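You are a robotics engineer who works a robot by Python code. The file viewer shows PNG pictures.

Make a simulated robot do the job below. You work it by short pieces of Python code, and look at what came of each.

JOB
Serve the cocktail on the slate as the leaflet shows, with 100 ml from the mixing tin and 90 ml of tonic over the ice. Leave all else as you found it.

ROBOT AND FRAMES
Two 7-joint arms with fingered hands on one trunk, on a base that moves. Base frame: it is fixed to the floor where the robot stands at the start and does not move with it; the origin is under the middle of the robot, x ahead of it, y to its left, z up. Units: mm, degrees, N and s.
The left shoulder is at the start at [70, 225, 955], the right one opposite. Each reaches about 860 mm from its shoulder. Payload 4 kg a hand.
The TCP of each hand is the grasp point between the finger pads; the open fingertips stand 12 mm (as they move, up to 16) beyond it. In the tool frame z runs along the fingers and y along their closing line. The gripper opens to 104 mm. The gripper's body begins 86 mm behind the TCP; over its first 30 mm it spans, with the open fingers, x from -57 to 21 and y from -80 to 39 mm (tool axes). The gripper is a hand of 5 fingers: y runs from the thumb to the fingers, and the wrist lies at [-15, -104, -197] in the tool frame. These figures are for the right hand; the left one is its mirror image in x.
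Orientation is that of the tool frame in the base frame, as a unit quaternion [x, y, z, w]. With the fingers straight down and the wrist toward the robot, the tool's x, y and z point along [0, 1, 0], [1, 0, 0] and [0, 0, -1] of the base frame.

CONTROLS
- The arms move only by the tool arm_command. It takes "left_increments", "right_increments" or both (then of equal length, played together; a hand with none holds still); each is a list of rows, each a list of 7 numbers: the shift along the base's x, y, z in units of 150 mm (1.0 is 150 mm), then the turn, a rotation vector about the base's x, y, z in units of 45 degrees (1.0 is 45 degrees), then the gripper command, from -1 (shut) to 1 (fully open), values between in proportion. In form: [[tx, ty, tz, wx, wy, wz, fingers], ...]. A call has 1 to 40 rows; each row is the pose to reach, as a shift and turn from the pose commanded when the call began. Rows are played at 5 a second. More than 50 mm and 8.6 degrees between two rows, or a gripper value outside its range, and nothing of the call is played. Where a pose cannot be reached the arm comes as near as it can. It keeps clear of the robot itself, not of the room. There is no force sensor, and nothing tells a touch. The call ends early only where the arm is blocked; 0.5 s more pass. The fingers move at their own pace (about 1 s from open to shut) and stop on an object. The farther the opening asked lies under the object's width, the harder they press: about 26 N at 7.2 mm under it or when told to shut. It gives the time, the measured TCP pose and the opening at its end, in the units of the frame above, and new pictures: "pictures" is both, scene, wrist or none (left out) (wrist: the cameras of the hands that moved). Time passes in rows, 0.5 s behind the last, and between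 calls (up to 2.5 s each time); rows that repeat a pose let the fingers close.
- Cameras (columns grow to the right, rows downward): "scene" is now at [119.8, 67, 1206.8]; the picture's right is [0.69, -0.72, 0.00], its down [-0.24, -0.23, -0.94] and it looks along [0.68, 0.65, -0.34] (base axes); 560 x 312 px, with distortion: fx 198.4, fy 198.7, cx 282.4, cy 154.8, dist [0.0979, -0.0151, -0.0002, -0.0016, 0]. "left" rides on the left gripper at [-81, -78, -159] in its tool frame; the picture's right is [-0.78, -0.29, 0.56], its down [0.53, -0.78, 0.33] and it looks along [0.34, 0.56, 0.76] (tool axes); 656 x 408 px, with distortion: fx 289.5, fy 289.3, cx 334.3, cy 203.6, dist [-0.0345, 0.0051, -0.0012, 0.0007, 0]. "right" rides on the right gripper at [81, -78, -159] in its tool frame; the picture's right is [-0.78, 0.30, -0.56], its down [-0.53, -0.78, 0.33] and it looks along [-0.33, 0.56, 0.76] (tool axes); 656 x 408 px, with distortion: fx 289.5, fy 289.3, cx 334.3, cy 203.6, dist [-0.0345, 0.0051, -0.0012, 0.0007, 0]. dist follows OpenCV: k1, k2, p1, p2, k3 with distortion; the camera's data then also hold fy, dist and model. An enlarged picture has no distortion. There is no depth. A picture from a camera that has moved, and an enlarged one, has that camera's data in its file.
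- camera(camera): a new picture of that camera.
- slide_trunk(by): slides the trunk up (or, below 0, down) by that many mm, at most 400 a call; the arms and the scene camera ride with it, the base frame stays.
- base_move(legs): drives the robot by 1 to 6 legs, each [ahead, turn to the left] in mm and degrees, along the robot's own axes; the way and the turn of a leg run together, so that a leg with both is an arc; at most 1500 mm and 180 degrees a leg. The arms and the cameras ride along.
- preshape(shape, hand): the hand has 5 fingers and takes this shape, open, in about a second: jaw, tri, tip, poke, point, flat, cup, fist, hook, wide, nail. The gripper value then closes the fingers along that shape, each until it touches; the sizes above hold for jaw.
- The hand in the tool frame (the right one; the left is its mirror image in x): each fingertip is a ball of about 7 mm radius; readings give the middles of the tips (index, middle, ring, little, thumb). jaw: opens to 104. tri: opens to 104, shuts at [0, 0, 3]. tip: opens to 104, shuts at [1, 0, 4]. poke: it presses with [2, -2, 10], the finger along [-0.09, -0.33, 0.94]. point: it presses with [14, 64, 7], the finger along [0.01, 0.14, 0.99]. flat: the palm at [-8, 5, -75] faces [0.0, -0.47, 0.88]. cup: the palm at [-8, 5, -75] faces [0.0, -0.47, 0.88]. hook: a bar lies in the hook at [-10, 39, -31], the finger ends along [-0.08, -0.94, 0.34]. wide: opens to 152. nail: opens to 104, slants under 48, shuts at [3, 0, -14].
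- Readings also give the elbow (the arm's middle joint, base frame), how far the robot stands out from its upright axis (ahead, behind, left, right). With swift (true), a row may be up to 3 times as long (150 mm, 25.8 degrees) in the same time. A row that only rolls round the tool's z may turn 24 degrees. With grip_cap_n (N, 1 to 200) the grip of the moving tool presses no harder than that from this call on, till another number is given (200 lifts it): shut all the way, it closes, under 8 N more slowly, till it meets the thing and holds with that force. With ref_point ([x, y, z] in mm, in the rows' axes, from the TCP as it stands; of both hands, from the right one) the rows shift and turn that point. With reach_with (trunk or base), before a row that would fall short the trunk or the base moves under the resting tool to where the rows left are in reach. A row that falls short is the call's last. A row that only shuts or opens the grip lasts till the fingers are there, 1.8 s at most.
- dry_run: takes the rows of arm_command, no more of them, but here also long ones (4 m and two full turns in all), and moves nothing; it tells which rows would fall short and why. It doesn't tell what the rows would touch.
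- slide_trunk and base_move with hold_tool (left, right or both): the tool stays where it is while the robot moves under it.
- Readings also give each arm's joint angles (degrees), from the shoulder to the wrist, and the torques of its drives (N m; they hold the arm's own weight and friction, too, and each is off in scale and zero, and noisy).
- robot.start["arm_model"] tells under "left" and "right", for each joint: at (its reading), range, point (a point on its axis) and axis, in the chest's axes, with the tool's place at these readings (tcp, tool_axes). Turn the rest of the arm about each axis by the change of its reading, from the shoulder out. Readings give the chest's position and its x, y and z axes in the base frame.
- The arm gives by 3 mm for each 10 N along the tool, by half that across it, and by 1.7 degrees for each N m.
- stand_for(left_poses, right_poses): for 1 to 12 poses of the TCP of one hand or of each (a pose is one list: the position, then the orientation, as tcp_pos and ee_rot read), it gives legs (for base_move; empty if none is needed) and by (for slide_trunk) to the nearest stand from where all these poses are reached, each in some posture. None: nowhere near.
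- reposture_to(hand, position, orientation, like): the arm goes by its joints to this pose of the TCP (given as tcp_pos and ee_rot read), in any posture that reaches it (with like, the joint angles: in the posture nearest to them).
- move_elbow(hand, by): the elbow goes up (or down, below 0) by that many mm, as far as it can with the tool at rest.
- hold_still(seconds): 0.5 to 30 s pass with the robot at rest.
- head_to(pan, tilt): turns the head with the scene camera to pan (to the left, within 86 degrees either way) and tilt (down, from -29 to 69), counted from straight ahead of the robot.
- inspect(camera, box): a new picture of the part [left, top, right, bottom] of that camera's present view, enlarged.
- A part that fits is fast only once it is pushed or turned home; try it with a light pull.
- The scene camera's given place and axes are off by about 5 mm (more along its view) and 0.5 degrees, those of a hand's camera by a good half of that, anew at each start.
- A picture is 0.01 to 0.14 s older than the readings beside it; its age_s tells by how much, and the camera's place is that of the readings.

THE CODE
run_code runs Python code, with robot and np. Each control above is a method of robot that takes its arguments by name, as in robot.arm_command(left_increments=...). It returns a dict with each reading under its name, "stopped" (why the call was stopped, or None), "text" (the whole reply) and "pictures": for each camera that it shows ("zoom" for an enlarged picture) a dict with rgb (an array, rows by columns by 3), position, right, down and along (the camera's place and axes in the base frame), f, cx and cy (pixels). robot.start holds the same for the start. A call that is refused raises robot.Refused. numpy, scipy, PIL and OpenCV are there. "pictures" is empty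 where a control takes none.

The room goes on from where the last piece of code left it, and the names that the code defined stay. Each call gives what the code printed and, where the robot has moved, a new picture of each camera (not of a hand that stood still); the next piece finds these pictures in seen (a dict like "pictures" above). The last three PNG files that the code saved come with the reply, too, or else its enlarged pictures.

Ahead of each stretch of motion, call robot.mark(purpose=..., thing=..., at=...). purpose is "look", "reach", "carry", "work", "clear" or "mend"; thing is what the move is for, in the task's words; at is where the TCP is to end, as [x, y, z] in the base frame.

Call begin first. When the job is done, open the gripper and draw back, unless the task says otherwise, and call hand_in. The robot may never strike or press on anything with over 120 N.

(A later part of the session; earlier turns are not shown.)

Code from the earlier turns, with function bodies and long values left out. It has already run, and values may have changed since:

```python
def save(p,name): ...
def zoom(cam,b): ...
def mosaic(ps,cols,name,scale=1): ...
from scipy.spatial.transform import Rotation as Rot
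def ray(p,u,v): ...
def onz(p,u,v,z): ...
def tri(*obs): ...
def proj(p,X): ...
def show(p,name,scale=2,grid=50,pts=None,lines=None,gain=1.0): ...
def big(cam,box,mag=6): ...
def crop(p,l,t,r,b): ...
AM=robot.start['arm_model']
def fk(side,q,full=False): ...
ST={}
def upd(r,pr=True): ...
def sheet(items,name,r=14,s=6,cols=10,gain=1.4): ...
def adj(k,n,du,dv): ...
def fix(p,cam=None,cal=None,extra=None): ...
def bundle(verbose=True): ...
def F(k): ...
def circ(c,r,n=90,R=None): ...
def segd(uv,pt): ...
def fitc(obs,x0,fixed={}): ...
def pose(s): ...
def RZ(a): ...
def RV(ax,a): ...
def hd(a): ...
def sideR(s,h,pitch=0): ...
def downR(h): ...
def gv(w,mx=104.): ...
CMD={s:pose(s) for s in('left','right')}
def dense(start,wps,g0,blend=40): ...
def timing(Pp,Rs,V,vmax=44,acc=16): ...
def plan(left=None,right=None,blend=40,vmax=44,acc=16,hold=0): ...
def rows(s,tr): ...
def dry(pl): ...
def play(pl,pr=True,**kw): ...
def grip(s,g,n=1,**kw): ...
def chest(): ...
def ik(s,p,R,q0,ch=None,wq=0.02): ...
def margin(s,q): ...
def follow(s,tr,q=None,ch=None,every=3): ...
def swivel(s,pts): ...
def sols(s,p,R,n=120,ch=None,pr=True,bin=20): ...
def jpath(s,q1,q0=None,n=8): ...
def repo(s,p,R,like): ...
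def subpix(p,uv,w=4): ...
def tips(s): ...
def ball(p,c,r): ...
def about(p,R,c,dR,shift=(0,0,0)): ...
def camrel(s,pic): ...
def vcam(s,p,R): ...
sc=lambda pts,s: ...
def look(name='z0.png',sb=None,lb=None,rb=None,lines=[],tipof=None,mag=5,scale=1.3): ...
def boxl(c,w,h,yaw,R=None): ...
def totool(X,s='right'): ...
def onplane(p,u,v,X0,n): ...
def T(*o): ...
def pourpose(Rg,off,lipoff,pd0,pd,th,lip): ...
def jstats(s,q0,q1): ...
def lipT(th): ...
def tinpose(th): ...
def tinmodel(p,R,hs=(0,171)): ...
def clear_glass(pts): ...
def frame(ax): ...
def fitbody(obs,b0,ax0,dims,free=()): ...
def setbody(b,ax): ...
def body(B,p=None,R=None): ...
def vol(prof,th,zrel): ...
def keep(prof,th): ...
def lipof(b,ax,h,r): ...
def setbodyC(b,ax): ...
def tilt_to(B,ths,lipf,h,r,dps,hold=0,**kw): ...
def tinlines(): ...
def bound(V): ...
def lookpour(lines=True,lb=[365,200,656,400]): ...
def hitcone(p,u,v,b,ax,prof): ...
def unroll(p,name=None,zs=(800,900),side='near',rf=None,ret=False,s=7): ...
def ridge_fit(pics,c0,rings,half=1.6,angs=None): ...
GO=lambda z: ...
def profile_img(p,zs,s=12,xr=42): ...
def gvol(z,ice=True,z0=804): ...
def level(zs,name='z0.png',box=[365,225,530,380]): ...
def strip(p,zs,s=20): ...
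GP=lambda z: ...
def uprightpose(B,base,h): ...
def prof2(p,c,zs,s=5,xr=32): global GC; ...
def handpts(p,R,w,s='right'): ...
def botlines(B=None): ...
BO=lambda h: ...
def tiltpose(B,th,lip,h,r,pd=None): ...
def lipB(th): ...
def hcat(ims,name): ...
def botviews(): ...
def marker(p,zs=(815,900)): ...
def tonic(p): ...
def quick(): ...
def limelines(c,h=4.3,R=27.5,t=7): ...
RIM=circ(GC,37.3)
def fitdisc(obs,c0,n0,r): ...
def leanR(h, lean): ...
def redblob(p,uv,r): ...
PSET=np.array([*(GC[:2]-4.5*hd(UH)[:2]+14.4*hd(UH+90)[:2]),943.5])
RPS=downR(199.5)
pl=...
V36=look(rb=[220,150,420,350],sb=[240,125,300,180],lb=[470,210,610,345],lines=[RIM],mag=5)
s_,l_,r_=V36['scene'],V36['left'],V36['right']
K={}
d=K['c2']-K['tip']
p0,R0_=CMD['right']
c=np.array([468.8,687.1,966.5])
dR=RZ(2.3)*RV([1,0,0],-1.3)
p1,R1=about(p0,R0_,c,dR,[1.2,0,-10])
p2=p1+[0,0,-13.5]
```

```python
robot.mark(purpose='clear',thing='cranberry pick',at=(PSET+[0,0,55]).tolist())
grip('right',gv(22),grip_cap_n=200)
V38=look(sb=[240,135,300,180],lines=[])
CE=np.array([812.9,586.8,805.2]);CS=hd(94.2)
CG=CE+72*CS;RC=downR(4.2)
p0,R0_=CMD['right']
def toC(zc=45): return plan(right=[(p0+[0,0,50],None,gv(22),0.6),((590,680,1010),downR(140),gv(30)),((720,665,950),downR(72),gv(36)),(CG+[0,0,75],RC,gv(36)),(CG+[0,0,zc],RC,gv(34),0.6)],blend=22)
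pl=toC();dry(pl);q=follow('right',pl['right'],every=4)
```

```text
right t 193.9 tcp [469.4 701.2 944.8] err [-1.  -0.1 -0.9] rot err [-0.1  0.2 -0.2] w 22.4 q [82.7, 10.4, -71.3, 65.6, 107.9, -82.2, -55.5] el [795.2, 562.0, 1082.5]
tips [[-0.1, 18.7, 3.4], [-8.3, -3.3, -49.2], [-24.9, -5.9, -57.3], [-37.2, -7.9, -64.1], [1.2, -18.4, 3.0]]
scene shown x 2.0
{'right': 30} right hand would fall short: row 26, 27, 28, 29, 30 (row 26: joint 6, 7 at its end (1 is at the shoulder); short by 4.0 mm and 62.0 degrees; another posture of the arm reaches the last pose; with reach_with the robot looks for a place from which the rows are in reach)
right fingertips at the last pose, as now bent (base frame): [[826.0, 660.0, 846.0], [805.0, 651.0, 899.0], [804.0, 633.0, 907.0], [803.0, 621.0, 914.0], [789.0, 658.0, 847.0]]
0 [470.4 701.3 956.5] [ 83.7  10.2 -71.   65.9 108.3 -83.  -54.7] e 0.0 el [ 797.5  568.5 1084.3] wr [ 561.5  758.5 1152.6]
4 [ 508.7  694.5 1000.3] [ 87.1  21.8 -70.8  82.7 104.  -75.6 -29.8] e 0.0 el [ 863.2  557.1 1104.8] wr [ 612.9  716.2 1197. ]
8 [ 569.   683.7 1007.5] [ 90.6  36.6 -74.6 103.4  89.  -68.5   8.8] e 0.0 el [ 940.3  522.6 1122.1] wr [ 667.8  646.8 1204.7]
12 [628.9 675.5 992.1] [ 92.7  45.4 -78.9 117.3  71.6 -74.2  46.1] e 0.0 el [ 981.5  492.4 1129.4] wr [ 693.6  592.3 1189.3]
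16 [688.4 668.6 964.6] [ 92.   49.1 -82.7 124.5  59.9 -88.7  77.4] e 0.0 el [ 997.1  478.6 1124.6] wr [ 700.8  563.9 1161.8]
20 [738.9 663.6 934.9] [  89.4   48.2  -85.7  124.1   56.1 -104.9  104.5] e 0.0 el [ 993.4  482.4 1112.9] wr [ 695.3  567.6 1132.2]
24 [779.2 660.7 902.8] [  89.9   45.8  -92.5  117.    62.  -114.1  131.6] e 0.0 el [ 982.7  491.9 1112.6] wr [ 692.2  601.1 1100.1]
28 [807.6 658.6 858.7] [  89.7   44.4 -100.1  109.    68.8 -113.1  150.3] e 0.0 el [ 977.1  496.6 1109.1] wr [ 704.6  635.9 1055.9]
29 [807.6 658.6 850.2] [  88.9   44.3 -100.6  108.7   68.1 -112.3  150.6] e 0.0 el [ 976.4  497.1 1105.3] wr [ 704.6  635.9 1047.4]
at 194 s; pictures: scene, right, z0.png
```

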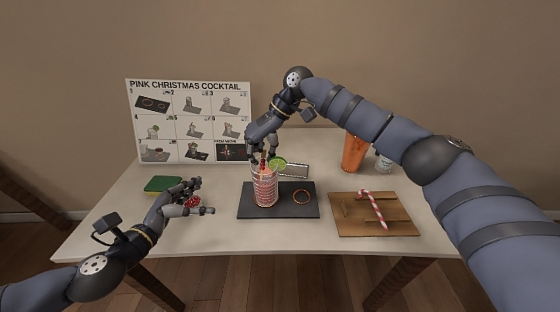

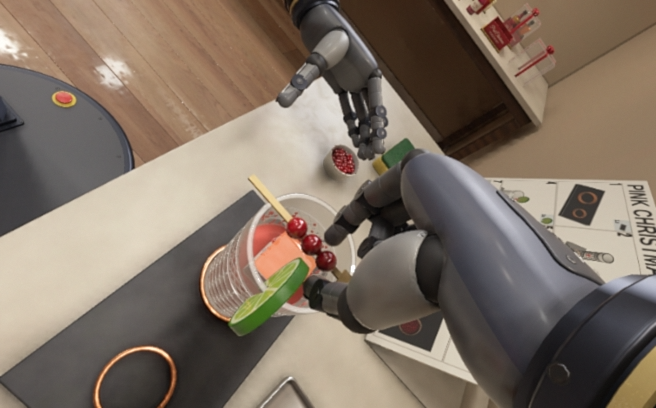

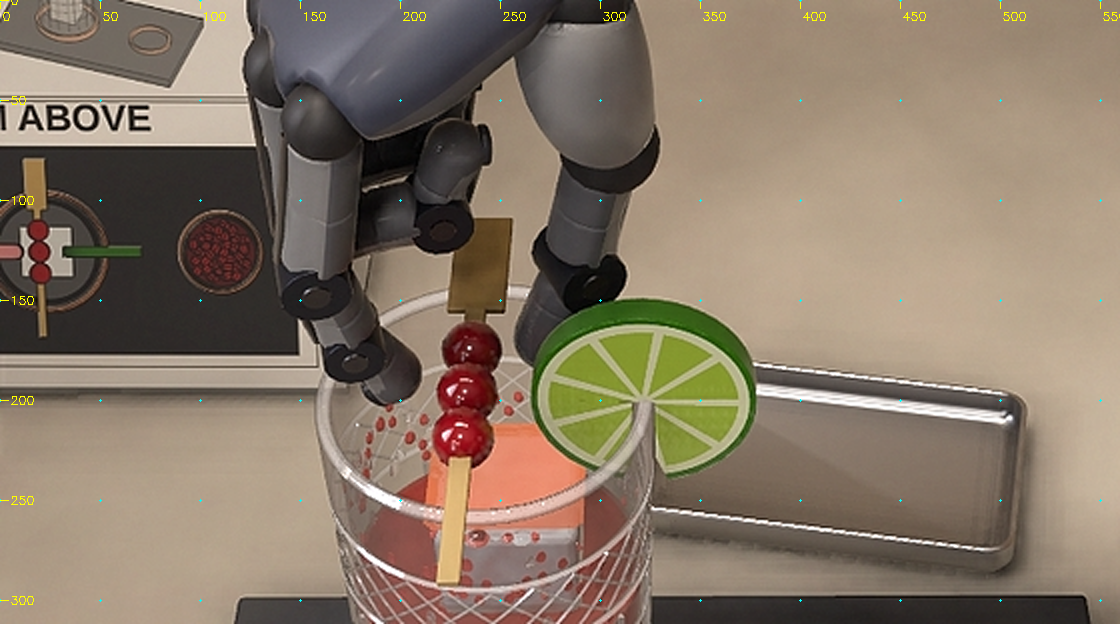

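```python
print(np.array(AM['right']['range']).tolist())
print(CE,CS,CG)
print({k:v for k,v in ST.items() if k not in('text','pictures')})
```

```text
[[-66.0, 170.0], [-23.0, 147.0], [-147.0, 147.0], [2.0, 144.0], [-164.0, 164.0], [-115.0, 115.0], [-172.0, 172.0]]
[812.9 586.8 805.2] [-0.1  1.   0. ] [807.6 658.6 805.2]
{'stopped': None, 'time_s': 193.9, 'left_tcp_pos': [319.8, 620.0, 890.6], 'left_ee_rot': [-0.239, 0.757, 0.181, 0.581], 'left_gripper_width': 101.8, 'left_shape': 'jaw', 'left_fingertips': [[-6.9, 59.4, 3.5], [11.1, 59.2, 4.0], [28.4, 59.4, 0.0], [43.1, 56.8, -19.1], [0.3, -59.6, 1.9]], 'left_joint angles': [-0.1, 76.8, -38.4, 133.7, 140.1, 34.0, 2.3], 'left_joint torques': [5.12, 10.6, 6.51, 3.14, -0.54, 0.13, -0.15], 'left_elbow': [-2.3, 233.0, 1026.4], 'right_tcp_pos': [469.4, 701.2, 944.8], 'right_ee_rot': [0.827, -0.562, 0.006, 0.011], 'right_gripper_width': 22.4, 'right_shape': 'tip', 'right_fingertips': [[-0.1, 18.7, 3.4], [-8.3, -3.3, -49.2], [-24.9, -5.9, -57.3], [-37.2, -7.9, -64.1], [1.2, -18.4, 3.0]], 'right_joint angles': [82.7, 10.4, -71.3, 65.6, 107.9, -82.2, -55.5], 'right_joint torques': [19.95, -1.26, 6.61, 2.93, 0.55, 0.39, 0.11], 'right_elbow': [795.2, 562.0, 1082.5], 'trunk travel left (down, up)': [-606.0, 334.0], 'robot x, y, heading': [546.4, 164.8, 91.9], 'stands out': [656.0, 270.0, 618.0, 343.0], 'chest position': [545.0, 163.7, 1113.8], 'chest axes': [[-0.0311, 0.9995, -0.0001], [-0.9995, -0.0311, -0.0002], [-0.0002, 0.0001, 1.0]], 'head pan, tilt': [0.0, 42.1], 'arm_model': {'left': {'at': [34.15, 119.05, 7.31, 108.2, 118.74, -84.65, 19.47], 'range': [[-66.0, 170.0], [-23.0, 147.0], [-147.0, 147.0], [2.0, 144.0], [-164.0, 164.0], [-115.0, 115.0], [-172.0, 172.0]], 'point': [[69.9, 154.8, 0.1], [69.9, 224.8, 0.1], [42.9, 311.4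, 39.9], [-4.9, 512.0, 145.8], [74.6, 495.3, 206.1], [244.4, 425.4, 309.6], [277.5, 425.5, 265.7]], 'axis': [[0.0, -1.0, -0.0002], [0.8275, -0.0001, 0.5615], [0.2726, -0.8741, -0.402], [0.5921, 0.4818, -0.646], [-0.8056, 0.3318, -0.4909], [-0.2653, -0.9428, -0.2019], [-0.6026, -0.0013, 0.798]], 'slides': [False, False, False, False, False, False, False], 'tcp': [349.0, 410.7, 112.5], 'tool_axes': [[-0.0008, 1.0, 0.0011], [1.0, 0.0008, 0.001], [0.001, 0.0011, -1.0]]}, 'right': {'at': [123.42, 10.23, -76.1, 96.21, -92.14, 103.55, -94.71], 'range': [[-66.0, 170.0], [-23.0, 147.0], [-147.0, 147.0], [2.0, 144.0], [-164.0, 164.0], [-115.0, 115.0], [-172.0, 172.0]], 'point': [[69.9, -155.2, 0.0], [69.9, -225.2, 0.0], [151.2, -242.8, 53.7], [341.2, -264.7, 184.8], [349.8, -170.1, 219.6], [333.6, 34.1, 269.2], [366.7, 34.1, 225.3]], 'axis': [[0.0, -1.0, -0.0002], [0.5509, 0.0002, -0.8346], [0.8213, -0.1777, 0.5421], [-0.5703, -0.2366, 0.7866], [-0.0773, 0.9688, 0.2353], [-0.7959, 0.0822, -0.5999], [0.6019, 0.0002, -0.7986]], 'slides': [False, False, False, False, False, False, False], 'tcp': [438.0, 49.2, 72.0], 'tool_axes': [[0.0, 1.0, 0.0002], [1.0, 0.0, 0.0001], [0.0001, 0.0002, -1.0]]}}, 'cut short': 'leg 2', "left joints allow a turn about the tool's z of": [320.0, -10.0], "right joints allow a turn about the tool's z of": [200.0, -50.0]}
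at 194 s; pictures: none, as the robot has not moved
```

```python
p0=CMD['right'][0].copy()
def toC2(lean,h=4.2,zc=45,mid=((590,670,1010),(720,640,950))):
    R=leanR(h,lean);zt=R.apply([0,0,1])
    return plan(right=[(p0+[0,0,50],None,gv(22),0.6),(mid[0],leanR(140,0),gv(30)),(mid[1],RV(hd(0),lean*0.6)*downR(72),gv(36)),(CG-75*zt,R,gv(36)),(CG-zc*zt,R,gv(34),0.6)],blend=22)
for lean in (0,10,15,20,25):
    print('lean',lean);r=dry(toC2(lean,zc=3))
```

```text
lean 0
{'right': 32} right hand would fall short: row 26, 27, 28, 29, 30, 31, 32 (row 26: joint 6, 7 at its end (1 is at the shoulder); short by 3.0 mm and 63.0 degrees; another posture of the arm reaches the last pose; with reach_with the robot looks for a place from which the rows are in reach)
right fingertips at the last pose, as now bent (base frame): [[826.0, 660.0, 804.0], [805.0, 651.0, 857.0], [804.0, 633.0, 865.0], [803.0, 621.0, 872.0], [789.0, 658.0, 805.0]]
lean 10
{'right': 32} right hand would fall short: row 26, 27, 28, 29, 30, 31, 32 (row 26: joint 6, 7 at its end (1 is at the shoulder); short by 2.0 mm and 51.0 degrees; another posture of the arm reaches the last pose; with reach_with the robot looks for a place from which the rows are in reach)
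right fingertips at the last pose, as now bent (base frame): [[826.0, 660.0, 804.0], [806.0, 642.0, 855.0], [804.0, 623.0, 860.0], [804.0, 610.0, 865.0], [789.0, 658.0, 806.0]]
lean 15
{'right': 32} right hand would fall short: row 26, 27, 28, 29, 30, 31, 32 (row 26: joint 7 at its end (1 is at the shoulder); short by 2.0 mm and 43.0 degrees; another posture of the arm reaches the last pose; with reach_with the robot looks for a place from which the rows are in reach)
right fingertips at the last pose, as now bent (base frame): [[826.0, 660.0, 804.0], [806.0, 637.0, 854.0], [805.0, 619.0, 857.0], [805.0, 605.0, 861.0], [789.0, 658.0, 806.0]]
lean 20
{'right': 32} right hand would fall short: row 26, 27, 28, 29, 30, 31 (row 26: joint 7 at its end (1 is at the shoulder); short by 1.0 mm and 34.0 degrees; another posture of the arm reaches the last pose; with reach_with the robot looks for a place from which the rows are in reach)
right fingertips at the last pose, as now bent (base frame): [[826.0, 661.0, 804.0], [806.0, 633.0, 852.0], [805.0, 615.0, 853.0], [805.0, 601.0, 856.0], [789.0, 658.0, 806.0]]
lean 25
{'right': 32} right hand would fall short: row 27 (row 27: joint 3, 7 at its end (1 is at the shoulder); short by 2.0 mm and 3.0 degrees; another posture of the arm reaches the last pose; with reach_with the robot looks for a place from which the rows are in reach)
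right fingertips at the last pose, as now bent (base frame): [[826.0, 661.0, 804.0], [807.0, 629.0, 849.0], [805.0, 610.0, 849.0], [805.0, 597.0, 850.0], [789.0, 658.0, 806.0]]
at 194 s; pictures: scene
```

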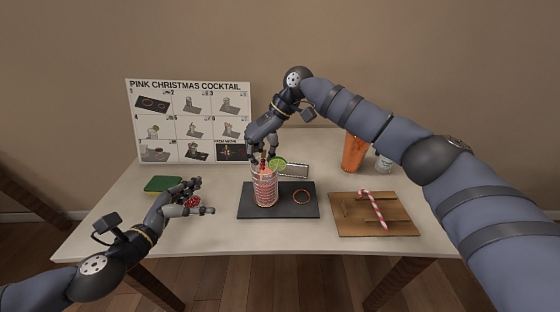

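```python
c0,M0=chest();print(c0)
def chs(dx=0,dy=0,dz=0,dh=0): return (c0+[dx,dy,dz],RZ(dh).as_matrix()@M0)
for lean in (0,20):
  for kw in ({},dict(dh=-20),dict(dx=-100),dict(dz=100),dict(dh=-20,dz=60)):
    print('lean',lean,kw);sols('right',CG+[0,0,3],leanR(4.2,lean),n=70,ch=chs(**kw),bin=30)
```

```text
10.3 -117.1   86.3   75.3  -94.3  144.9] m 21 sw 114 el [ 922.5  457.6 1136.6]
(1, 0) [  30.5  -21.3  -16.6   86.3  128.7  113.2 -112.1] m 2 sw -9 el [715.6 361.6 860.2]
(1, 3) [  87.1   13.5 -105.3   86.4 -114.7  103.2  -38.3] m 12 sw 100 el [ 937.7  449.9 1092.1]
(1, 4) [ 104.2    4.6 -129.9   86.4  -93.7   83.5  -33.4] m 17 sw 129 el [ 892.5  463.2 1182.4]
lean 0 {'dx': -100}
(0, -1) [  26.3  -11.5   18.5  107.4  -56.  -104.7   45.7] m 10 sw -19 el [603.2 399.6 831.2]
(0, 0) [  24.8   -6.5   14.1  107.4  -51.2 -109.2   49.2] m 6 sw -12 el [630.6 395.  823.9]
(0, 3) [  71.6   58.2  -86.1  107.3   51.6 -108.8  134.9] m 6 sw 90 el [ 932.1  430.3 1054.7]
(0, 4) [-61.3 140.1  28.  107.4  78.4 -75.  150.3] m 5 sw 135 el [ 865.2  482.6 1222.6]
(0, 5) [-60.  142.1  25.3 107.4  79.8 -72.7 150.8] m 5 sw 138 el [ 856.5  485.6 1230.8]
(1, -1) [  27.   -13.4   20.3  107.4  122.3  102.9 -135.5] m 10 sw -21 el [592.9 401.6 834.9]
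(1, 0) [  25.3   -8.2   15.6  107.4  127.1  107.7 -132. ] m 7 sw -14 el [621.2 396.5 826. ]
(1, 3) [  81.    58.   -98.2  107.4 -123.8  104.5  -41.8] m 10 sw 96 el [ 931.4  437.6 1081.1]
(1, 4) [ 112.1   47.1 -140.7  107.4 -107.4   83.8  -32. ] m 6 sw 124 el [ 893.9  470.3 1187.7]
(1, 5) [ -60.5  141.2   26.5  107.4 -100.8   73.7  -29.4] m 5 sw 137 el [ 860.3  484.3 1227.4]
lean 0 {'dz': 100}
(0, -1) [  15.1  -13.8    4.    97.8  -53.  -102.1   70.1] m 9 sw -16 el [687.4 341.1 909.3]
(0, 0) [  15.    -9.8    0.3   97.8  -48.9 -105.4   72.8] m 10 sw -11 el [708.4 342.1 904.8]
(0, 2) [  50.3   39.1  -73.6   97.7   35.8 -113.5  139.6] m 1 sw 74 el [ 954.6  456.4 1046.9]
(0, 3) [  76.    38.7 -108.8   97.7   57.5  -98.   154.6] m 17 sw 101 el [ 951.3  506.2 1142.5]
(0, 4) [  91.7   31.1 -131.8   97.7   70.6  -83.9  161.5] m 11 sw 122 el [ 916.8  535.7 1208.9]
(1, -1) [  15.2  -15.2    5.4   97.7  125.6  100.9 -110.8] m 8 sw -18 el [679.8 341.  911.4]
(1, 0) [  15.   -10.5    0.9   97.7  130.4  104.9 -107.6] m 10 sw -12 el [704.8 341.9 905.5]
(1, 3) [  61.2   40.5  -88.6   97.7 -134.2  107.7  -33.1] m 7 sw 85 el [ 959.5  478.4 1087.2]
(1, 4) [  87.5   34.  -125.4   97.8 -113.2   88.3  -20.2] m 22 sw 115 el [ 929.9  527.8 1189.9]
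lean 0 {'dh': -20, 'dz': 60}
(0, 0) [  27.4  -16.5  -20.6   81.6  -44.1 -109.    76.9] m 6 sw -4 el [735.9 344.3 903.2]
(0, 2) [  63.1   13.3  -82.3   81.6   36.4 -112.6  129.7] m 2 sw 72 el [ 925.8  419.1 1029. ]
(0, 3) [  77.4   12.7 -102.6   81.6   56.  -101.9  140.4] m 13 sw 94 el [ 930.9  444.4 1098.2]
(0, 4) [  86.2    9.7 -115.6   81.6   67.4  -93.3  145. ] m 22 sw 109 el [ 918.9  458.6 1143.6]
(0, 5) [ 103.8   -5.4 -145.1   81.6   94.4  -69.1  148.9] m 2 sw 145 el [ 841.4  478.8 1235.8]
(1, 0) [  27.2  -17.   -20.    81.6  135.1  108.6 -103.5] m 6 sw -5 el [733.  343.9 903.5]
(1, 2) [  63.3   13.3  -82.5   81.6 -143.3  112.5  -50.1] m 2 sw 72 el [ 926.   419.4 1029.7]
(1, 3) [  83.2   11.  -111.1   81.6 -116.6   96.5  -36.4] m 18 sw 103 el [ 924.5  453.8 1127.7]
(1, 4) [  90.9    7.1 -122.7   81.6 -106.4   88.1  -33.1] m 24 sw 117 el [ 906.8  465.3 1168.1]
(1, 5) [ 102.5   -3.6 -142.6   81.6  -88.1   71.4  -30.9] m 4 sw 142 el [ 850.9  478.  1229.3]
lean 20 {}
(0, -1) [ 11.4 -15.1   0.5 119.6 -51.9 -99.9  69.8] m 8 sw -16 el [679.4 320.4 805.4]
(0, 0) [  12.9    1.9  -10.5  119.6  -38.6 -112.8   83.1] m 2 sw 4 el [772.4 333.5 796.5]
(0, 3) [  73.3   49.2  -94.8  119.6   42.2 -110.   163.9] m 5 sw 90 el [ 997.5  468.5 1045.8]
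(1, -1) [  11.4  -15.5    0.7  119.6  127.8   99.6 -110.4] m 7 sw -16 el [677.2 320.2 806. ]
(1, 0) [  11.6   -8.3   -3.9  119.6  132.9  105.4 -105.3] m 10 sw -8 el [716.4 324.2 798.1]
(1, 3) [  76.9   48.9  -99.1  119.6 -135.8  108.3  -14.1] m 7 sw 93 el [ 996.3  473.  1058.2]
(1, 4) [  95.7   44.  -121.8  119.6 -126.    97.2   -4.3] m 18 sw 110 el [ 977.   496.3 1128.2]
lean 20 {'dh': -20}
(0, -1) [ 17.2 -22.1 -16.9 101.9 -51.7 -96.8  74.9] m 1 sw -16 el [691.3 303.2 829.7]
(0, 0) [  21.1  -12.4  -24.9  101.9  -41.9 -104.8   82.6] m 10 sw -2 el [747.  310.3 821.4]
(0, 1) [  27.6   -1.2  -35.4  101.9  -27.7 -112.7   94.4] m 2 sw 15 el [815.4 324.6 829.4]
(0, 2) [  65.3   21.8  -83.1  101.9   29.7 -111.8  144.5] m 3 sw 74 el [969. 399. 985.]
(0, 3) [  84.2   20.4 -105.6  101.9   48.2  -99.9  159.6] m 12 sw 98 el [ 971.1  427.5 1076.8]
(0, 4) [  95.9   15.8 -119.7  101.9   58.5  -89.7  167.2] m 5 sw 114 el [ 950.8  442.3 1136.8]
(1, 0) [ 20.3 -14.2 -23.4 101.9 136.1 103.5 -98.9] m 9 sw -4 el [736.6 308.7 822. ]
(1, 2) [  63.3   21.5  -80.7  101.9 -152.5  112.8  -37.4] m 2 sw 72 el [966.5 395.6 975.3]
(1, 3) [  87.5   19.5 -109.5  101.9 -128.9   97.4  -18.1] m 18 sw 102 el [ 967.4  431.8 1093. ]
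(1, 4) [  93.3   17.1 -116.6  101.9 -123.8   92.3  -14.3] m 23 sw 110 el [ 957.1  439.2 1123.3]
(1, 5) [ 111.     3.3 -139.5  101.9 -107.2   70.9   -4.1] m 8 sw 139 el [ 884.7  455.7 1218.2]
lean 20 {'dx': -100}
(0, -1) [ 15.5 -12.7  18.8 120.1 -43.1 -92.7  56.6] m 10 sw -18 el [598.6 343.  807.2]
(0, 0) [ 14.4  -9.6  16.5 120.1 -41.2 -95.   59.2] m 13 sw -14 el [615.5 339.1 802.6]
(0, 1) [  10.8   14.7    0.7  120.1  -22.9 -108.9   81.6] m 6 sw 15 el [749.1 322.8 804. ]
(0, 2) [  36.2   60.1  -50.4  120.1   24.9 -107.9  136.8] m 7 sw 74 el [942.6 364.6 977.8]
(0, 3) [  78.4   65.3 -101.   120.1   39.6  -96.7  154.8] m 17 sw 98 el [ 954.6  401.5 1078.7]
(0, 4) [  91.8   63.3 -117.1  120.1   43.3  -92.4  159.6] m 12 sw 105 el [ 949.3  414.  1109.8]
(1, -1) [  15.3  -12.3   18.5  120.1  137.1   93.  -123. ] m 11 sw -17 el [600.7 342.5 806.5]
(1, 0) [  13.6   -6.5   14.4  120.1  140.8   97.1 -118.2] m 16 sw -10 el [632.2 335.7 799.2]
(1, 1) [ 10.8  16.2  -0.4 120.1 158.5 109.6 -96.7] m 5 sw 17 el [757.5 322.6 806.3]
(1, 2) [  35.4   59.8  -49.3  120.1 -155.6  108.2  -43.7] m 7 sw 74 el [941.6 363.6 975.1]
(1, 3) [  80.1   65.1 -103.   120.1 -140.    96.3  -24.6] m 19 sw 99 el [ 954.2  403.  1082.4]
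(1, 4) [ -59.4  135.5   22.9  120.1 -125.3   72.4   -3. ] m 7 sw 135 el [ 887.1  464.  1220.4]
lean 20 {'dz': 100}
(0, -1) [  2.9 -15.6   3.3 109.4 -49.5 -84.5  81.1] m 7 sw -19 el [679.4 274.2 897. ]
(0, 0) [  2.9  -9.   -1.8 109.3 -45.2 -89.7  85.8] m 14 sw -11 el [714.7 275.2 889.3]
(0, 1) [  18.    31.1  -39.9  109.3   -6.2 -110.2  127.1] m 5 sw 44 el [924.1 349.6 943.6]
(0, 2) [  31.7   40.6  -59.3  109.3    9.6 -109.7  143.5] m 5 sw 62 el [964.9 393.  996.4]
(0, 3) [  54.4   45.5  -88.4  109.3   26.9 -104.   161.6] m 10 sw 84 el [ 982.8  447.4 1071.2]
(0, 4) [  93.9   30.5 -140.9  109.3   52.5  -80.4 -170.7] m 1 sw 128 el [ 915.7  536.3 1218.3]
(1, -1) [  3.  -16.7   4.2 109.3 129.8  83.7 -99.7] m 6 sw -20 el [673.5 274.4 898.8]
(1, 0) [  5.2   7.3 -14.5 109.3 147.4 100.7 -80.6] m 14 sw 10 el [803.1 290.6 888.9]
(1, 1) [  6.8  12.5 -19.  109.3 152.3 103.6 -75.5] m 11 sw 17 el [831.1 299.5 894.7]
(1, 2) [  44.    44.4  -75.2  109.4 -160.3  107.1  -25.9] m 4 sw 75 el [ 979.4  424.  1037.9]
(1, 3) [  68.6   44.2 -106.3  109.3 -144.3   98.4   -9. ] m 17 sw 97 el [ 976.8  478.1 1117.5]
(1, 4) [  87.4   36.2 -131.2  109.3 -132.4   86.9    3.9] m 16 sw 118 el [ 942.2  520.3 1188.1]
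lean 20 {'dh': -20, 'dz': 60}
(0, -1) [ 12.7 -20.5 -16.1  96.7 -50.7 -88.8  81. ] m 2 sw -17 el [692.8 279.5 878.5]
(0, 0) [  19.3   -5.6  -30.2   96.7  -35.2 -100.6   93.7] m 14 sw 5 el [779.7 291.  870.4]
(0, 1) [  23.2    0.4  -36.8   96.7  -27.4 -104.6  100.3] m 10 sw 15 el [816.7 300.2 876.7]
(0, 2) [  58.    20.7  -83.5   96.7   22.3 -106.5  144. ] m 8 sw 71 el [ 958.1  384.4 1008.4]
(0, 3) [  68.2   20.7  -96.2   96.7   33.  -101.8  153.2] m 13 sw 84 el [ 965.5  406.6 1054.5]
(1, 0) [ 20.2  -4.  -31.9  96.7 146.8 101.7 -84.7] m 13 sw 8 el [789.4 293.1 871.4]
(1, 1) [ 25.4   3.2 -40.3  96.7 156.7 106.2 -76.2] m 7 sw 20 el [834.4 305.8 882.1]
(1, 2) [  59.9   20.9  -85.9   96.7 -155.7  105.8  -34.2] m 8 sw 73 el [ 960.3  388.6 1016.7]
(1, 3) [  81.1   17.6 -112.5   96.7 -134.5   93.4  -16.3] m 22 sw 102 el [ 957.4  433.2 1116.5]
(1, 5) [ 101.2    2.9 -140.1   96.7 -114.2   71.7   -1.5] m 7 sw 136 el [ 886.6  469.1 1222.9]
at 194 s; pictures: none, as the robot has not moved
```

```python
q0=np.array(ST['right_joint angles'])
qa,e,_=ik('right',p0+[0,0,55],CMD['right'][1],q0);print(qa,e)
pl=toC2(0,zc=3);follow('right',pl['right'],every=2)
for lean in (0,10):
    R=leanR(4.2,lean)
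    o=sols('right',CG+[0,0,70],R,n=100,bin=10,pr=False)
    for k in sorted(o):
        if k[0]==0 and k[1]>7: print(lean,k,o[k][0],round(margin('right',o[k][0])),jstats('right',qa,o[k][0]))
```

```text
[ 87.8   9.3 -69.3  64.1 110.3 -86.2 -53. ] 0.03799879447762686
0 [470.4 701.3 956.2] [ 83.7  10.2 -71.   65.9 108.3 -82.9 -54.7] e 0.0 el [ 797.6  568.5 1084.2] wr [ 561.5  758.5 1152.3]
2 [478.6 699.1 996.7] [ 87.1  12.4 -69.7  69.  109.  -83.3 -48. ] e 0.0 el [ 810.   568.4 1104.1] wr [ 573.6  749.1 1192.9]
4 [ 507.6  691.6 1000.1] [ 87.1  21.8 -70.8  83.  104.2 -75.7 -29.9] e 0.0 el [ 862.9  557.1 1104.4] wr [ 611.6  714.4 1196.8]
6 [ 537.3  683.8 1003.7] [ 88.4  30.  -72.5  94.9  97.4 -70.4 -10.8] e 0.0 el [ 907.   540.5 1111.4] wr [ 642.9  677.4 1200.7]
8 [ 567.   676.  1007.2] [ 90.5  36.7 -74.5 104.7  89.3 -68.6   8.9] e 0.0 el [ 941.2  522.1 1121.6] wr [ 666.5  641.  1204.4]
10 [ 596.6  668.5 1006.9] [ 92.5  42.  -76.3 112.9  80.8 -70.4  28.2] e 0.0 el [ 966.1  504.7 1129.8] wr [ 682.7  607.6 1204.2]
12 [625.9 661.7 993.4] [ 92.9  46.  -78.5 119.7  72.2 -74.5  46.5] e 0.0 el [ 983.9  490.4 1129.9] wr [ 692.9  580.2 1190.6]
14 [655.3 654.9 979.9] [ 92.8  48.6 -80.4 124.9  65.4 -81.2  63.1] e 0.0 el [ 994.9  480.5 1128.5] wr [ 698.3  558.7 1177.1]
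16 [684.6 648.2 966.3] [ 92.3  50.1 -82.2 128.5  60.8 -89.4  78.2] e 0.0 el [1001.   474.7 1125.7] wr [ 700.6  543.9 1163.6]
18 [713.9 641.4 952.8] [ 91.4  50.8 -83.8 130.3  58.2 -97.8  92.1] e 0.0 el [1004.1  471.8 1121.4] wr [ 701.8  536.7 1150. ]
20 [735.7 643.3 937.5] [  89.8   49.5  -85.4  128.6   57.  -105.4  105. ] e 0.0 el [ 998.6  477.4 1114.5] wr [ 696.3  545.5 1134.7]
22 [755.6 647.6 921.7] [  87.6   47.8  -86.3  124.9   57.4 -111.9  117.2] e 0.0 el [ 991.5  484.  1105.4] wr [ 691.7  563.6 1118.9]
24 [775.4 651.8 905.9] [  90.    46.5  -92.1  119.9   61.7 -114.1  130.5] e 0.0 el [ 985.9  489.2 1113.1] wr [ 691.6  587.8 1103.1]
26 [795.2 656.  890.1] [  92.9   45.2  -98.5  113.8   68.  -113.9  143.1] e 0.0 el [ 980.4  493.7 1123.4] wr [ 697.4  616.4 1087.3]
28 [807.6 658.6 861.1] [  90.9   44.4 -101.2  109.1   69.6 -112.6  150.4] e 0.0 el [ 976.7  496.9 1113.9] wr [ 704.6  635.9 1058.3]
30 [807.6 658.6 816.5] [  86.5   43.3 -103.7  107.1   65.7 -108.5  152. ] e 0.0 el [ 972.1  499.9 1093.8] wr [ 704.6  635.9 1013.7]
31 [807.6 658.6 808.2] [  85.7   43.  -104.1  106.6   65.  -107.7  152.2] e 0.0 el [ 971.   500.4 1090. ] wr [ 704.6  635.9 1005.4]
0 (0, 10) [ 100.1   43.1 -110.2  109.4   75.5 -108.   151.8] 7 (20, 0, 856, 366)
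0 (0, 11) [ 109.8   39.4 -122.9  109.4   81.6  -99.5  153.6] 15 (20, 0, 859, 367)
0 (0, 12) [ 117.2   34.8 -133.2  109.4   86.8  -91.6  154.4] 14 (24, 0, 859, 369)
0 (0, 13) [ 121.    31.5 -138.8  109.4   90.   -86.7  154.5] 8 (30, 0, 857, 371)
10 (0, 9) [  89.7   47.7  -98.5  116.8   62.7 -112.9  157.1] 2 (25, 1, 851, 369)
10 (0, 10) [ 100.3   45.8 -111.4  116.8   68.2 -105.7  160.6] 9 (21, 0, 857, 367)
10 (0, 11) [ 101.9   45.3 -113.3  116.8   69.1 -104.5  161.1] 10 (21, 0, 858, 367)
10 (0, 12) [ 112.6   40.8 -126.8  116.8   74.9  -95.4  164.1] 8 (21, 0, 862, 368)
10 (0, 13) [-58.3 145.9  40.9 116.9  80.7 -85.2 166.3] 1 (250, 40, 763, 951)
at 194 s; pictures: none, as the robot has not moved
```

```python
qa,e,_=ik('right',p0+[4,0,75],CMD['right'][1],q0);print(qa,e)
qb,e,_=ik('right',CG+[0,0,65],downR(4.2),[111,38,-125,109,82,-97,154]);print(qb,e)
jpath('right',qb,qa,n=12)
dry(plan(right=[(p0+[0,0,40],None,gv(22),0.6),(p0+[4,0,75],None,gv(34))]))
```

```text
[ 89.7   9.3 -68.5  63.4 111.3 -87.9 -52.4] 0.00028666132343880765
[ 110.9   38.4 -125.4  109.3   82.3  -97.4  154.1] 1.7231721782380664e-05
0.0 tcp [ 474.4  701.3 1020.7] z [0.0, -0.02, -1.0] wr [ 565.5  758.5 1216.7] el [ 792.5  570.2 1119.3]
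0.08 tcp [ 499.9  693.1 1007.1] z [0.17, -0.13, -0.98] wr [ 567.5  748.7 1213. ] el [ 805.9  568.7 1127.8]
0.17 tcp [524.6 685.5 994.2] z [0.28, -0.24, -0.93] wr [ 571.1  739.3 1206.3] el [ 819.4  566.4 1136.2]
0.25 tcp [548.3 679.  981.2] z [0.33, -0.36, -0.87] wr [ 576.5  730.4 1197.1] el [ 832.9  563.3 1144.3]
0.33 tcp [571.5 673.9 967.7] z [0.33, -0.47, -0.82] wr [ 583.9  721.9 1185.8] el [ 846.5  559.4 1152.1]
0.42 tcp [594.9 670.3 953.4] z [0.29, -0.54, -0.79] wr [ 593.3  713.4 1172.8] el [ 860.   554.8 1159.6]
0.5 tcp [619.2 668.4 938.4] z [0.21, -0.58, -0.79] wr [ 604.8  704.8 1158.6] el [ 873.5  549.4 1166.7]
0.58 tcp [645.4 667.8 923.4] z [0.12, -0.58, -0.81] wr [ 618.2  695.9 1143.6] el [ 887.   543.2 1173.4]
0.67 tcp [673.7 667.9 908.9] z [0.04, -0.53, -0.85] wr [ 633.3  686.3 1128.1] el [ 900.3  536.3 1179.6]
0.75 tcp [704.5 668.  895.7] z [-0.02, -0.44, -0.9] wr [ 649.9  675.7 1112.4] el [ 913.6  528.7 1185.3]
0.83 tcp [737.5 667.1 884.6] z [-0.05, -0.31, -0.95] wr [ 667.6  663.9 1097. ] el [ 926.6  520.3 1190.4]
0.92 tcp [772.1 664.2 875.9] z [-0.04, -0.16, -0.99] wr [ 686.   650.7 1081.9] el [ 939.4  511.3 1194.9]
1.0 tcp [807.6 658.6 870.2] z [-0.0, -0.0, -1.0] wr [ 704.6  635.9 1067.4] el [ 952.   501.7 1198.8]
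{'right': 5} every row is in reach
right fingertips at the last pose, as now bent (base frame): [[458.0, 695.0, 1017.0], [474.0, 711.0, 1070.0], [471.0, 728.0, 1077.0], [467.0, 740.0, 1084.0], [492.0, 708.0, 1018.0]]
at 194 s; pictures: scene
```

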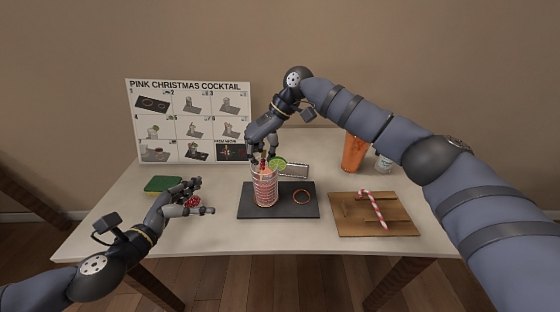

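```python
robot.mark(purpose='clear',thing='cranberry pick',at=[530,690,1025])
pl=plan(right=[(p0+[0,0,45],None,gv(22),0.6),(p0+[8,0,72],None,gv(30)),((530,690,1025),downR(185),gv(36))],blend=18)
play(pl)
qa=np.array(ST['right_joint angles']);jpath('right',qb,qa,n=8)
robot.mark(purpose='reach',thing='candy cane',at=[float(a) for a in CG+[0,0,3]])
repo('right',CG+[0,0,60],downR(4.2),qb)
```

```text
right t 195.8 tcp [ 529.5  690.6 1025.8] err [-0.5  0.6  0.8] rot err [-0.   0.2  0.1] w 36.2 q [88.3, 23.9, -68.0, 83.1, 106.3, -80.0, -33.1] el [873.2, 550.5, 1113.1]
0.0 tcp [ 531.   690.4 1025.9] z [0.0, -0.0, -1.0] wr [ 633.6  714.7 1223.1] el [ 874.4  552.  1113.6]
0.12 tcp [555.3 673.8 999. ] z [0.16, -0.2, -0.97] wr [ 627.4  703.8 1208.5] el [ 883.5  548.6 1126.4]
0.25 tcp [580.2 661.2 974.5] z [0.22, -0.37, -0.9] wr [ 625.8  693.9 1191. ] el [ 892.8  544.2 1138.7]
0.38 tcp [606.3 653.3 951.2] z [0.19, -0.5, -0.84] wr [ 628.9  684.8 1171.5] el [ 902.3  539.  1150.5]
0.5 tcp [635.4 650.2 928.5] z [0.1, -0.56, -0.82] wr [ 636.5  675.9 1150.7] el [ 912.   532.9 1161.8]
0.62 tcp [669.4 651.2 907.4] z [-0.01, -0.52, -0.85] wr [ 648.4  667.  1129.4] el [ 921.7  526.  1172.4]
0.75 tcp [709.7 654.3 889.5] z [-0.08, -0.41, -0.91] wr [ 664.   657.4 1108.4] el [ 931.6  518.2 1182.4]
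0.88 tcp [756.  657.2 877. ] z [-0.08, -0.22, -0.97] wr [ 682.8  646.8 1088.1] el [ 941.5  509.7 1191.7]
1.0 tcp [807.1 657.2 871.7] z [-0.0, -0.0, -1.0] wr [ 704.1  634.5 1068.9] el [ 951.5  500.4 1200.3]
right t 199.9 None tcp [807.5 658.6 866.2] err [-0.1 -0.   1. ] rot err [-0.1  0.2 -0.1] q [107.4, 40.0, -121.7, 109.0, 79.9, -99.6, 153.6] el [956.5, 498.8, 1184.5]
at 200 s; pictures: scene, right
```

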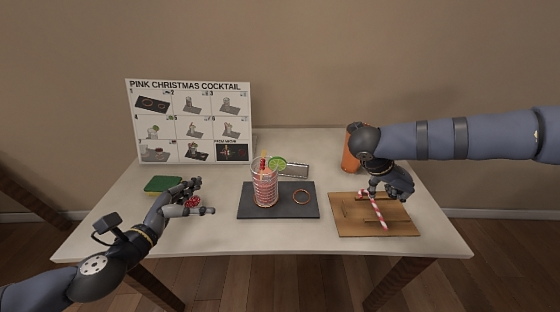

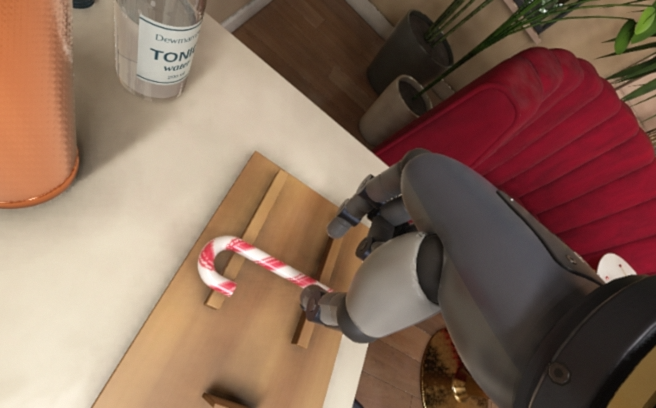

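```python
# cane model in its own frame: s along shank from the straight end, h toward hook, n normal
def caneline(E,S,H,L=116.7,Rr=15.,leg=12.7):
    pts=[E+S*t for t in np.linspace(0,L,12)];c=E+S*L+H*Rr
    pts+=[c-H*Rr*np.cos(a)+S*Rr*np.sin(a) for a in np.linspace(0,np.pi,13)[1:]];pts.append(c+H*Rr-S*leg);return np.array(pts)
CH=hd(94.2+90)
cl=caneline(CE,CS,CH)
o=look(sb=[335,170,425,240],rb=[170,180,400,350],lines=[cl,ball(None,CG,0) if False else np.array([CG-CH*12,CG+CH*12])],tipof='right',mag=5)
dry(plan(right=[(CG+[0,0,3.5],downR(4.2),gv(32),0.5)]))
```

```text
scene shown x 2.0
right shown x 1.0
{'right': 4} every row is in reach
right fingertips at the last pose, as now bent (base frame): [[833.0, 660.0, 805.0], [804.0, 650.0, 857.0], [802.0, 633.0, 864.0], [802.0, 621.0, 871.0], [782.0, 657.0, 806.0]]
at 200 s; pictures: scene, z0.png, z2.png
```

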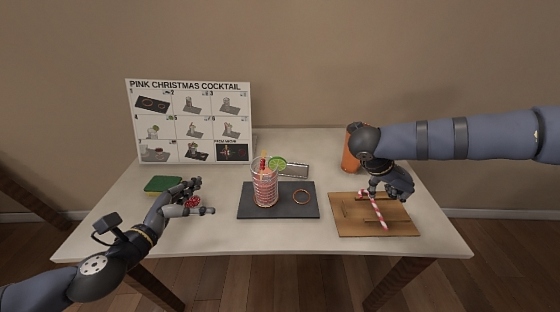

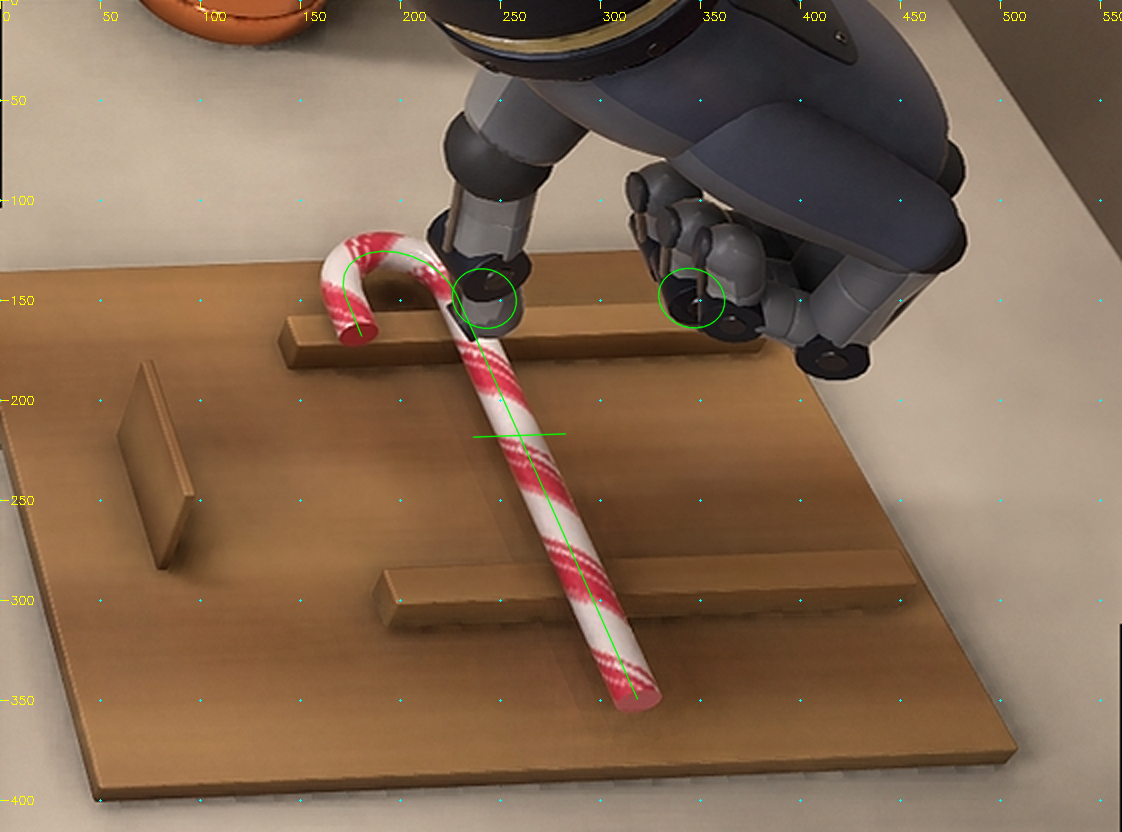

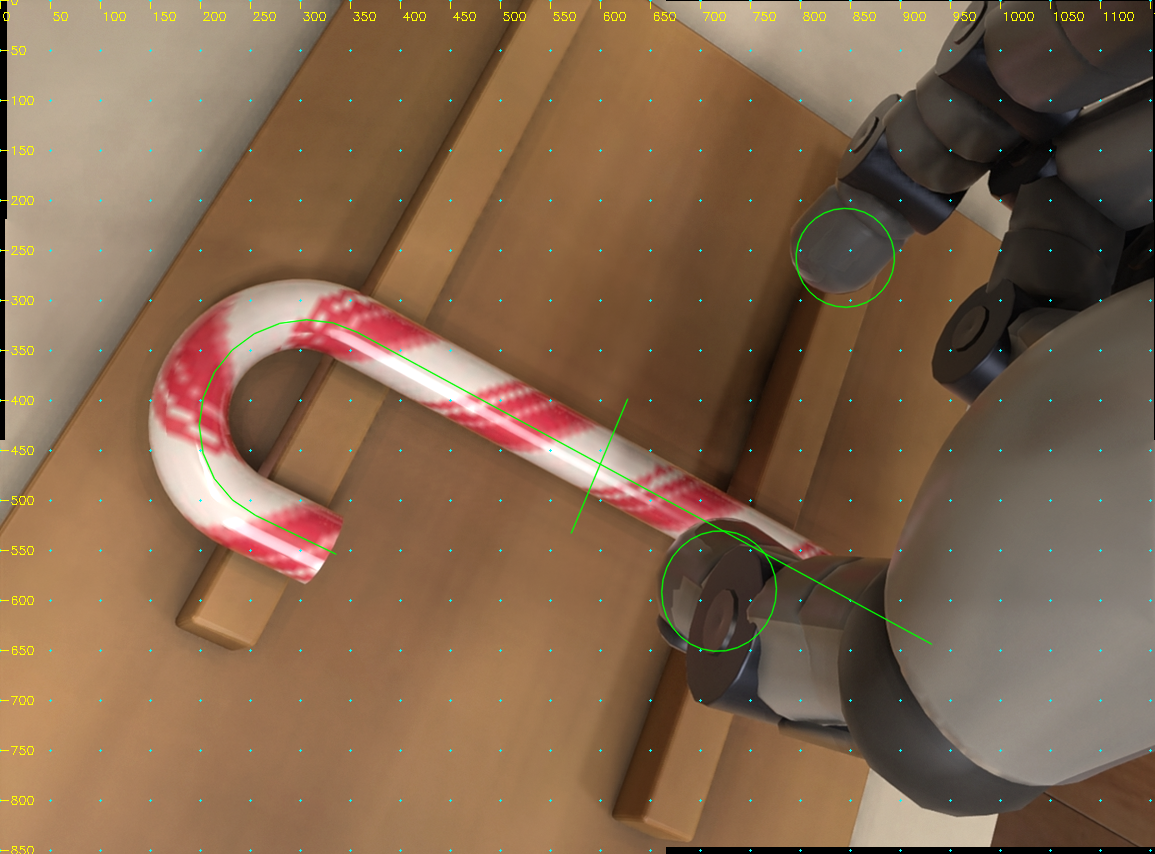

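```python
CG=CE+64*CS+[0,0.8,0]
RC=downR(4.2)
pl=plan(right=[(CG+[0,0,1.5],RC,gv(28),0.55)]);dry(pl);play(pl)
grip('right',-1,1,grip_cap_n=10)
o=look(sb=[335,170,425,240],rb=[150,130,400,350],lines=[cl],tipof='right',mag=5)
```

```text
{'right': 4} every row is in reach
right fingertips at the last pose, as now bent (base frame): [[833.0, 653.0, 803.0], [805.0, 643.0, 855.0], [803.0, 626.0, 862.0], [803.0, 614.0, 869.0], [782.0, 650.0, 804.0]]
right t 201.2 tcp [809.  651.1 806.4] err [ 0.8 -0.3 -0.3] rot err [-0.3  0.2 -0.1] w 24.2 q [100.8, 38.5, -124.7, 107.8, 74.8, -94.7, 157.5] el [951.1, 509.3, 1155.9]
right t 202.7 tcp [809.2 651.1 806.6] err [ 1.  -0.3 -0.1] rot err [-0.3  0.2 -0.1] w 1.7 q [100.8, 38.6, -124.6, 107.8, 74.9, -94.7, 157.5] el [951.6, 508.5, 1154.3]
tips [[2.8, 7.0, 5.3], [-7.3, -4.2, -52.0], [-25.4, -7.1, -59.6], [-36.6, -7.6, -66.0], [-1.3, -9.3, 3.3]]
scene shown x 2.0
right shown x 0.75
at 203 s; pictures: scene, right, z0.png, z2.png
```

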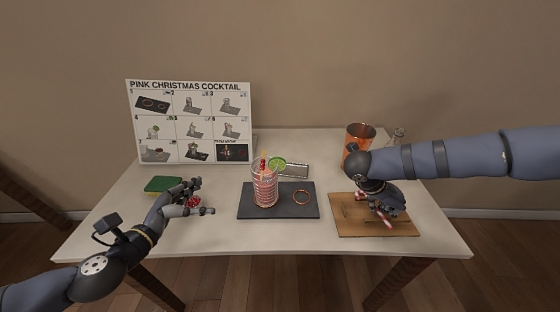

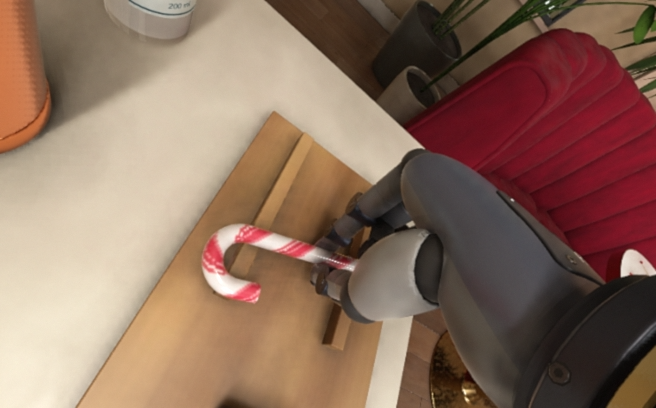

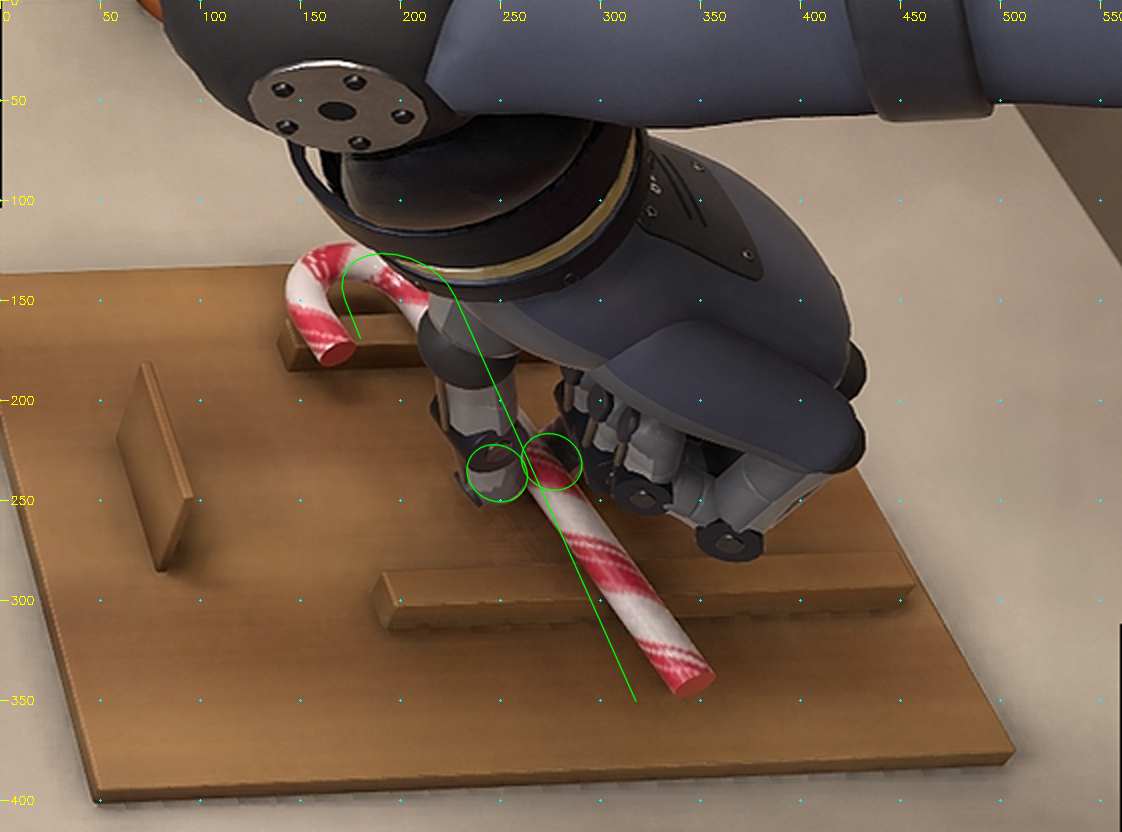

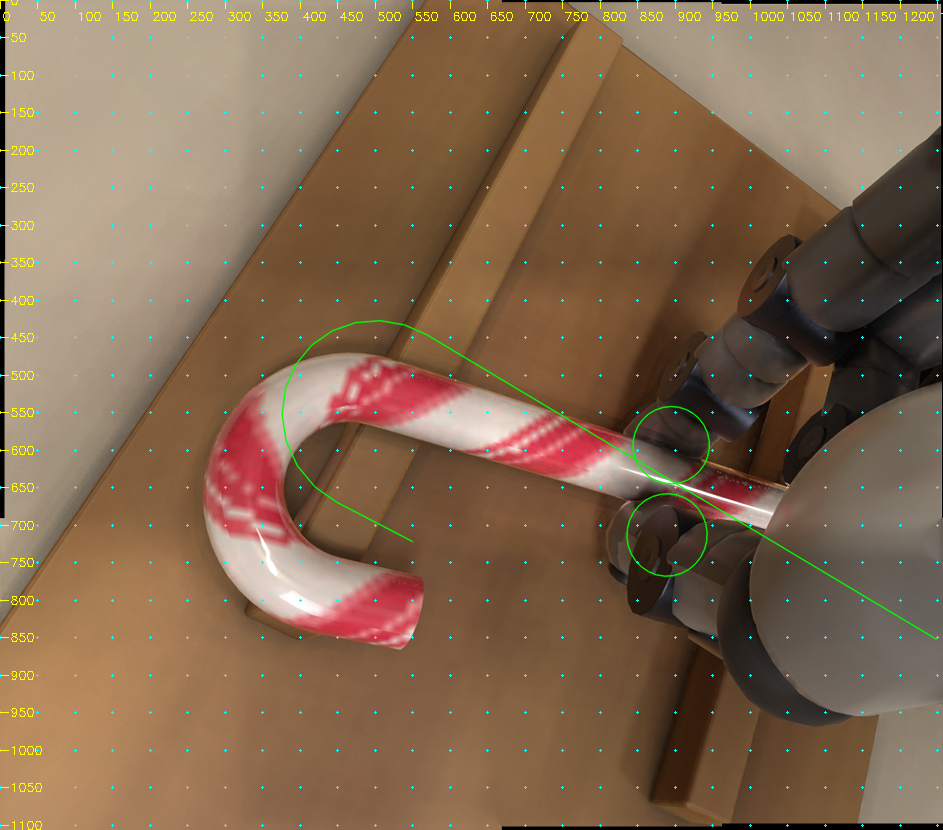

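```python
ps,pr_=o['scene'],o['right']
X,e=T((ps,(337,352),2.0),(pr_,(411,613),0.75));print('short leg end',X,e)
for z in (805,808,811,814): print(z,'straight end',onz(ps,*sc([(693,682)],2.0)[0],z))
def fitcane(obs,E0,R0,ends=(),prior=None):
    from scipy.optimize import least_squares
    def mk(x):
        R=Rot.from_rotvec(x[3:])*R0;M=R.as_matrix();return E0+x[:3],M[:,0],M[:,1],R
    def dense_(E,S,H):
        c=caneline(E,S,H);t=np.linspace(0,len(c)-1,600);return np.stack([np.interp(t,np.arange(len(c)),c[:,j]) for j in range(3)],1)
    def res(x):
        E,S,H,R=mk(x);c=dense_(E,S,H);r=[]
        for p,uvs,s in obs:
            for uv in sc(uvs,s):
                o_,d=ray(p,*uv);w=c-o_;r.append(np.linalg.norm(w-np.outer(w@d,d),axis=1).min())
        for p,uv,s,k in ends:
            o_,d=ray(p,*sc([uv],s)[0]);w=c[k]-o_;r+=list(w-(w@d)*d)
        return np.array(r+list(x[:3]*0.02)+list(x[3:]*1.0))
    f=least_squares(res,np.zeros(6),x_scale=[1,1,1,.01,.01,.01],diff_step=None);E,S,H,R=mk(f.x);print('rms',np.sqrt(np.mean(f.fun**2)).round(2));return E,S,H,R
R0=Rot.from_matrix(np.stack([CS,CH,np.cross(CS,CH)],1))
E,S,H,Rc=fitcane([(ps,[(620,562),(560,480),(405,290),(355,260),(305,295)],2.0),(pr_,[(740,497),(600,465),(450,418),(350,388),(250,460),(245,545),(330,600)],0.75)],CE+[12,2,5],RZ(12)*R0,ends=[(ps,(693,682),2.0,0),(ps,(337,352),2.0,-1),(pr_,(411,613),0.75,-1)])
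np.set_printoptions(precision=2,suppress=True)
print(E,S,H);p,R=pose('right');print('tool: E',R.inv().apply(E-p),'S',R.inv().apply(S),'H',R.inv().apply(H),'pinch',R.inv().apply(E+S*((p-E)@S)-p),(p-E)@S)
o=look(sb=[355,180,410,235],rb=[280,215,380,305],lines=[caneline(E,S,H)],tipof='right',mag=6)
```

```text
short leg end [767.1 683.2 805.8] [0.7, 0.7]
805 straight end [828.1 592.2 805. ]
808 straight end [826.5 590.5 808. ]
811 straight end [824.8 588.8 811. ]
814 straight end [823.2 587.1 814. ]
rms 0.9
[829.26 594.4  805.2 ] [-0.33  0.94  0.01] [-0.94 -0.33  0.01]
tool: E [-57.99  15.92   1.57] S [ 0.97 -0.26 -0.01] H [-0.26 -0.97 -0.  ] pinch [0.11 0.37 0.98] 60.14591167688785
scene shown x 2.0
right shown x 1.5
at 203 s; pictures: z0.png, z2.png
```

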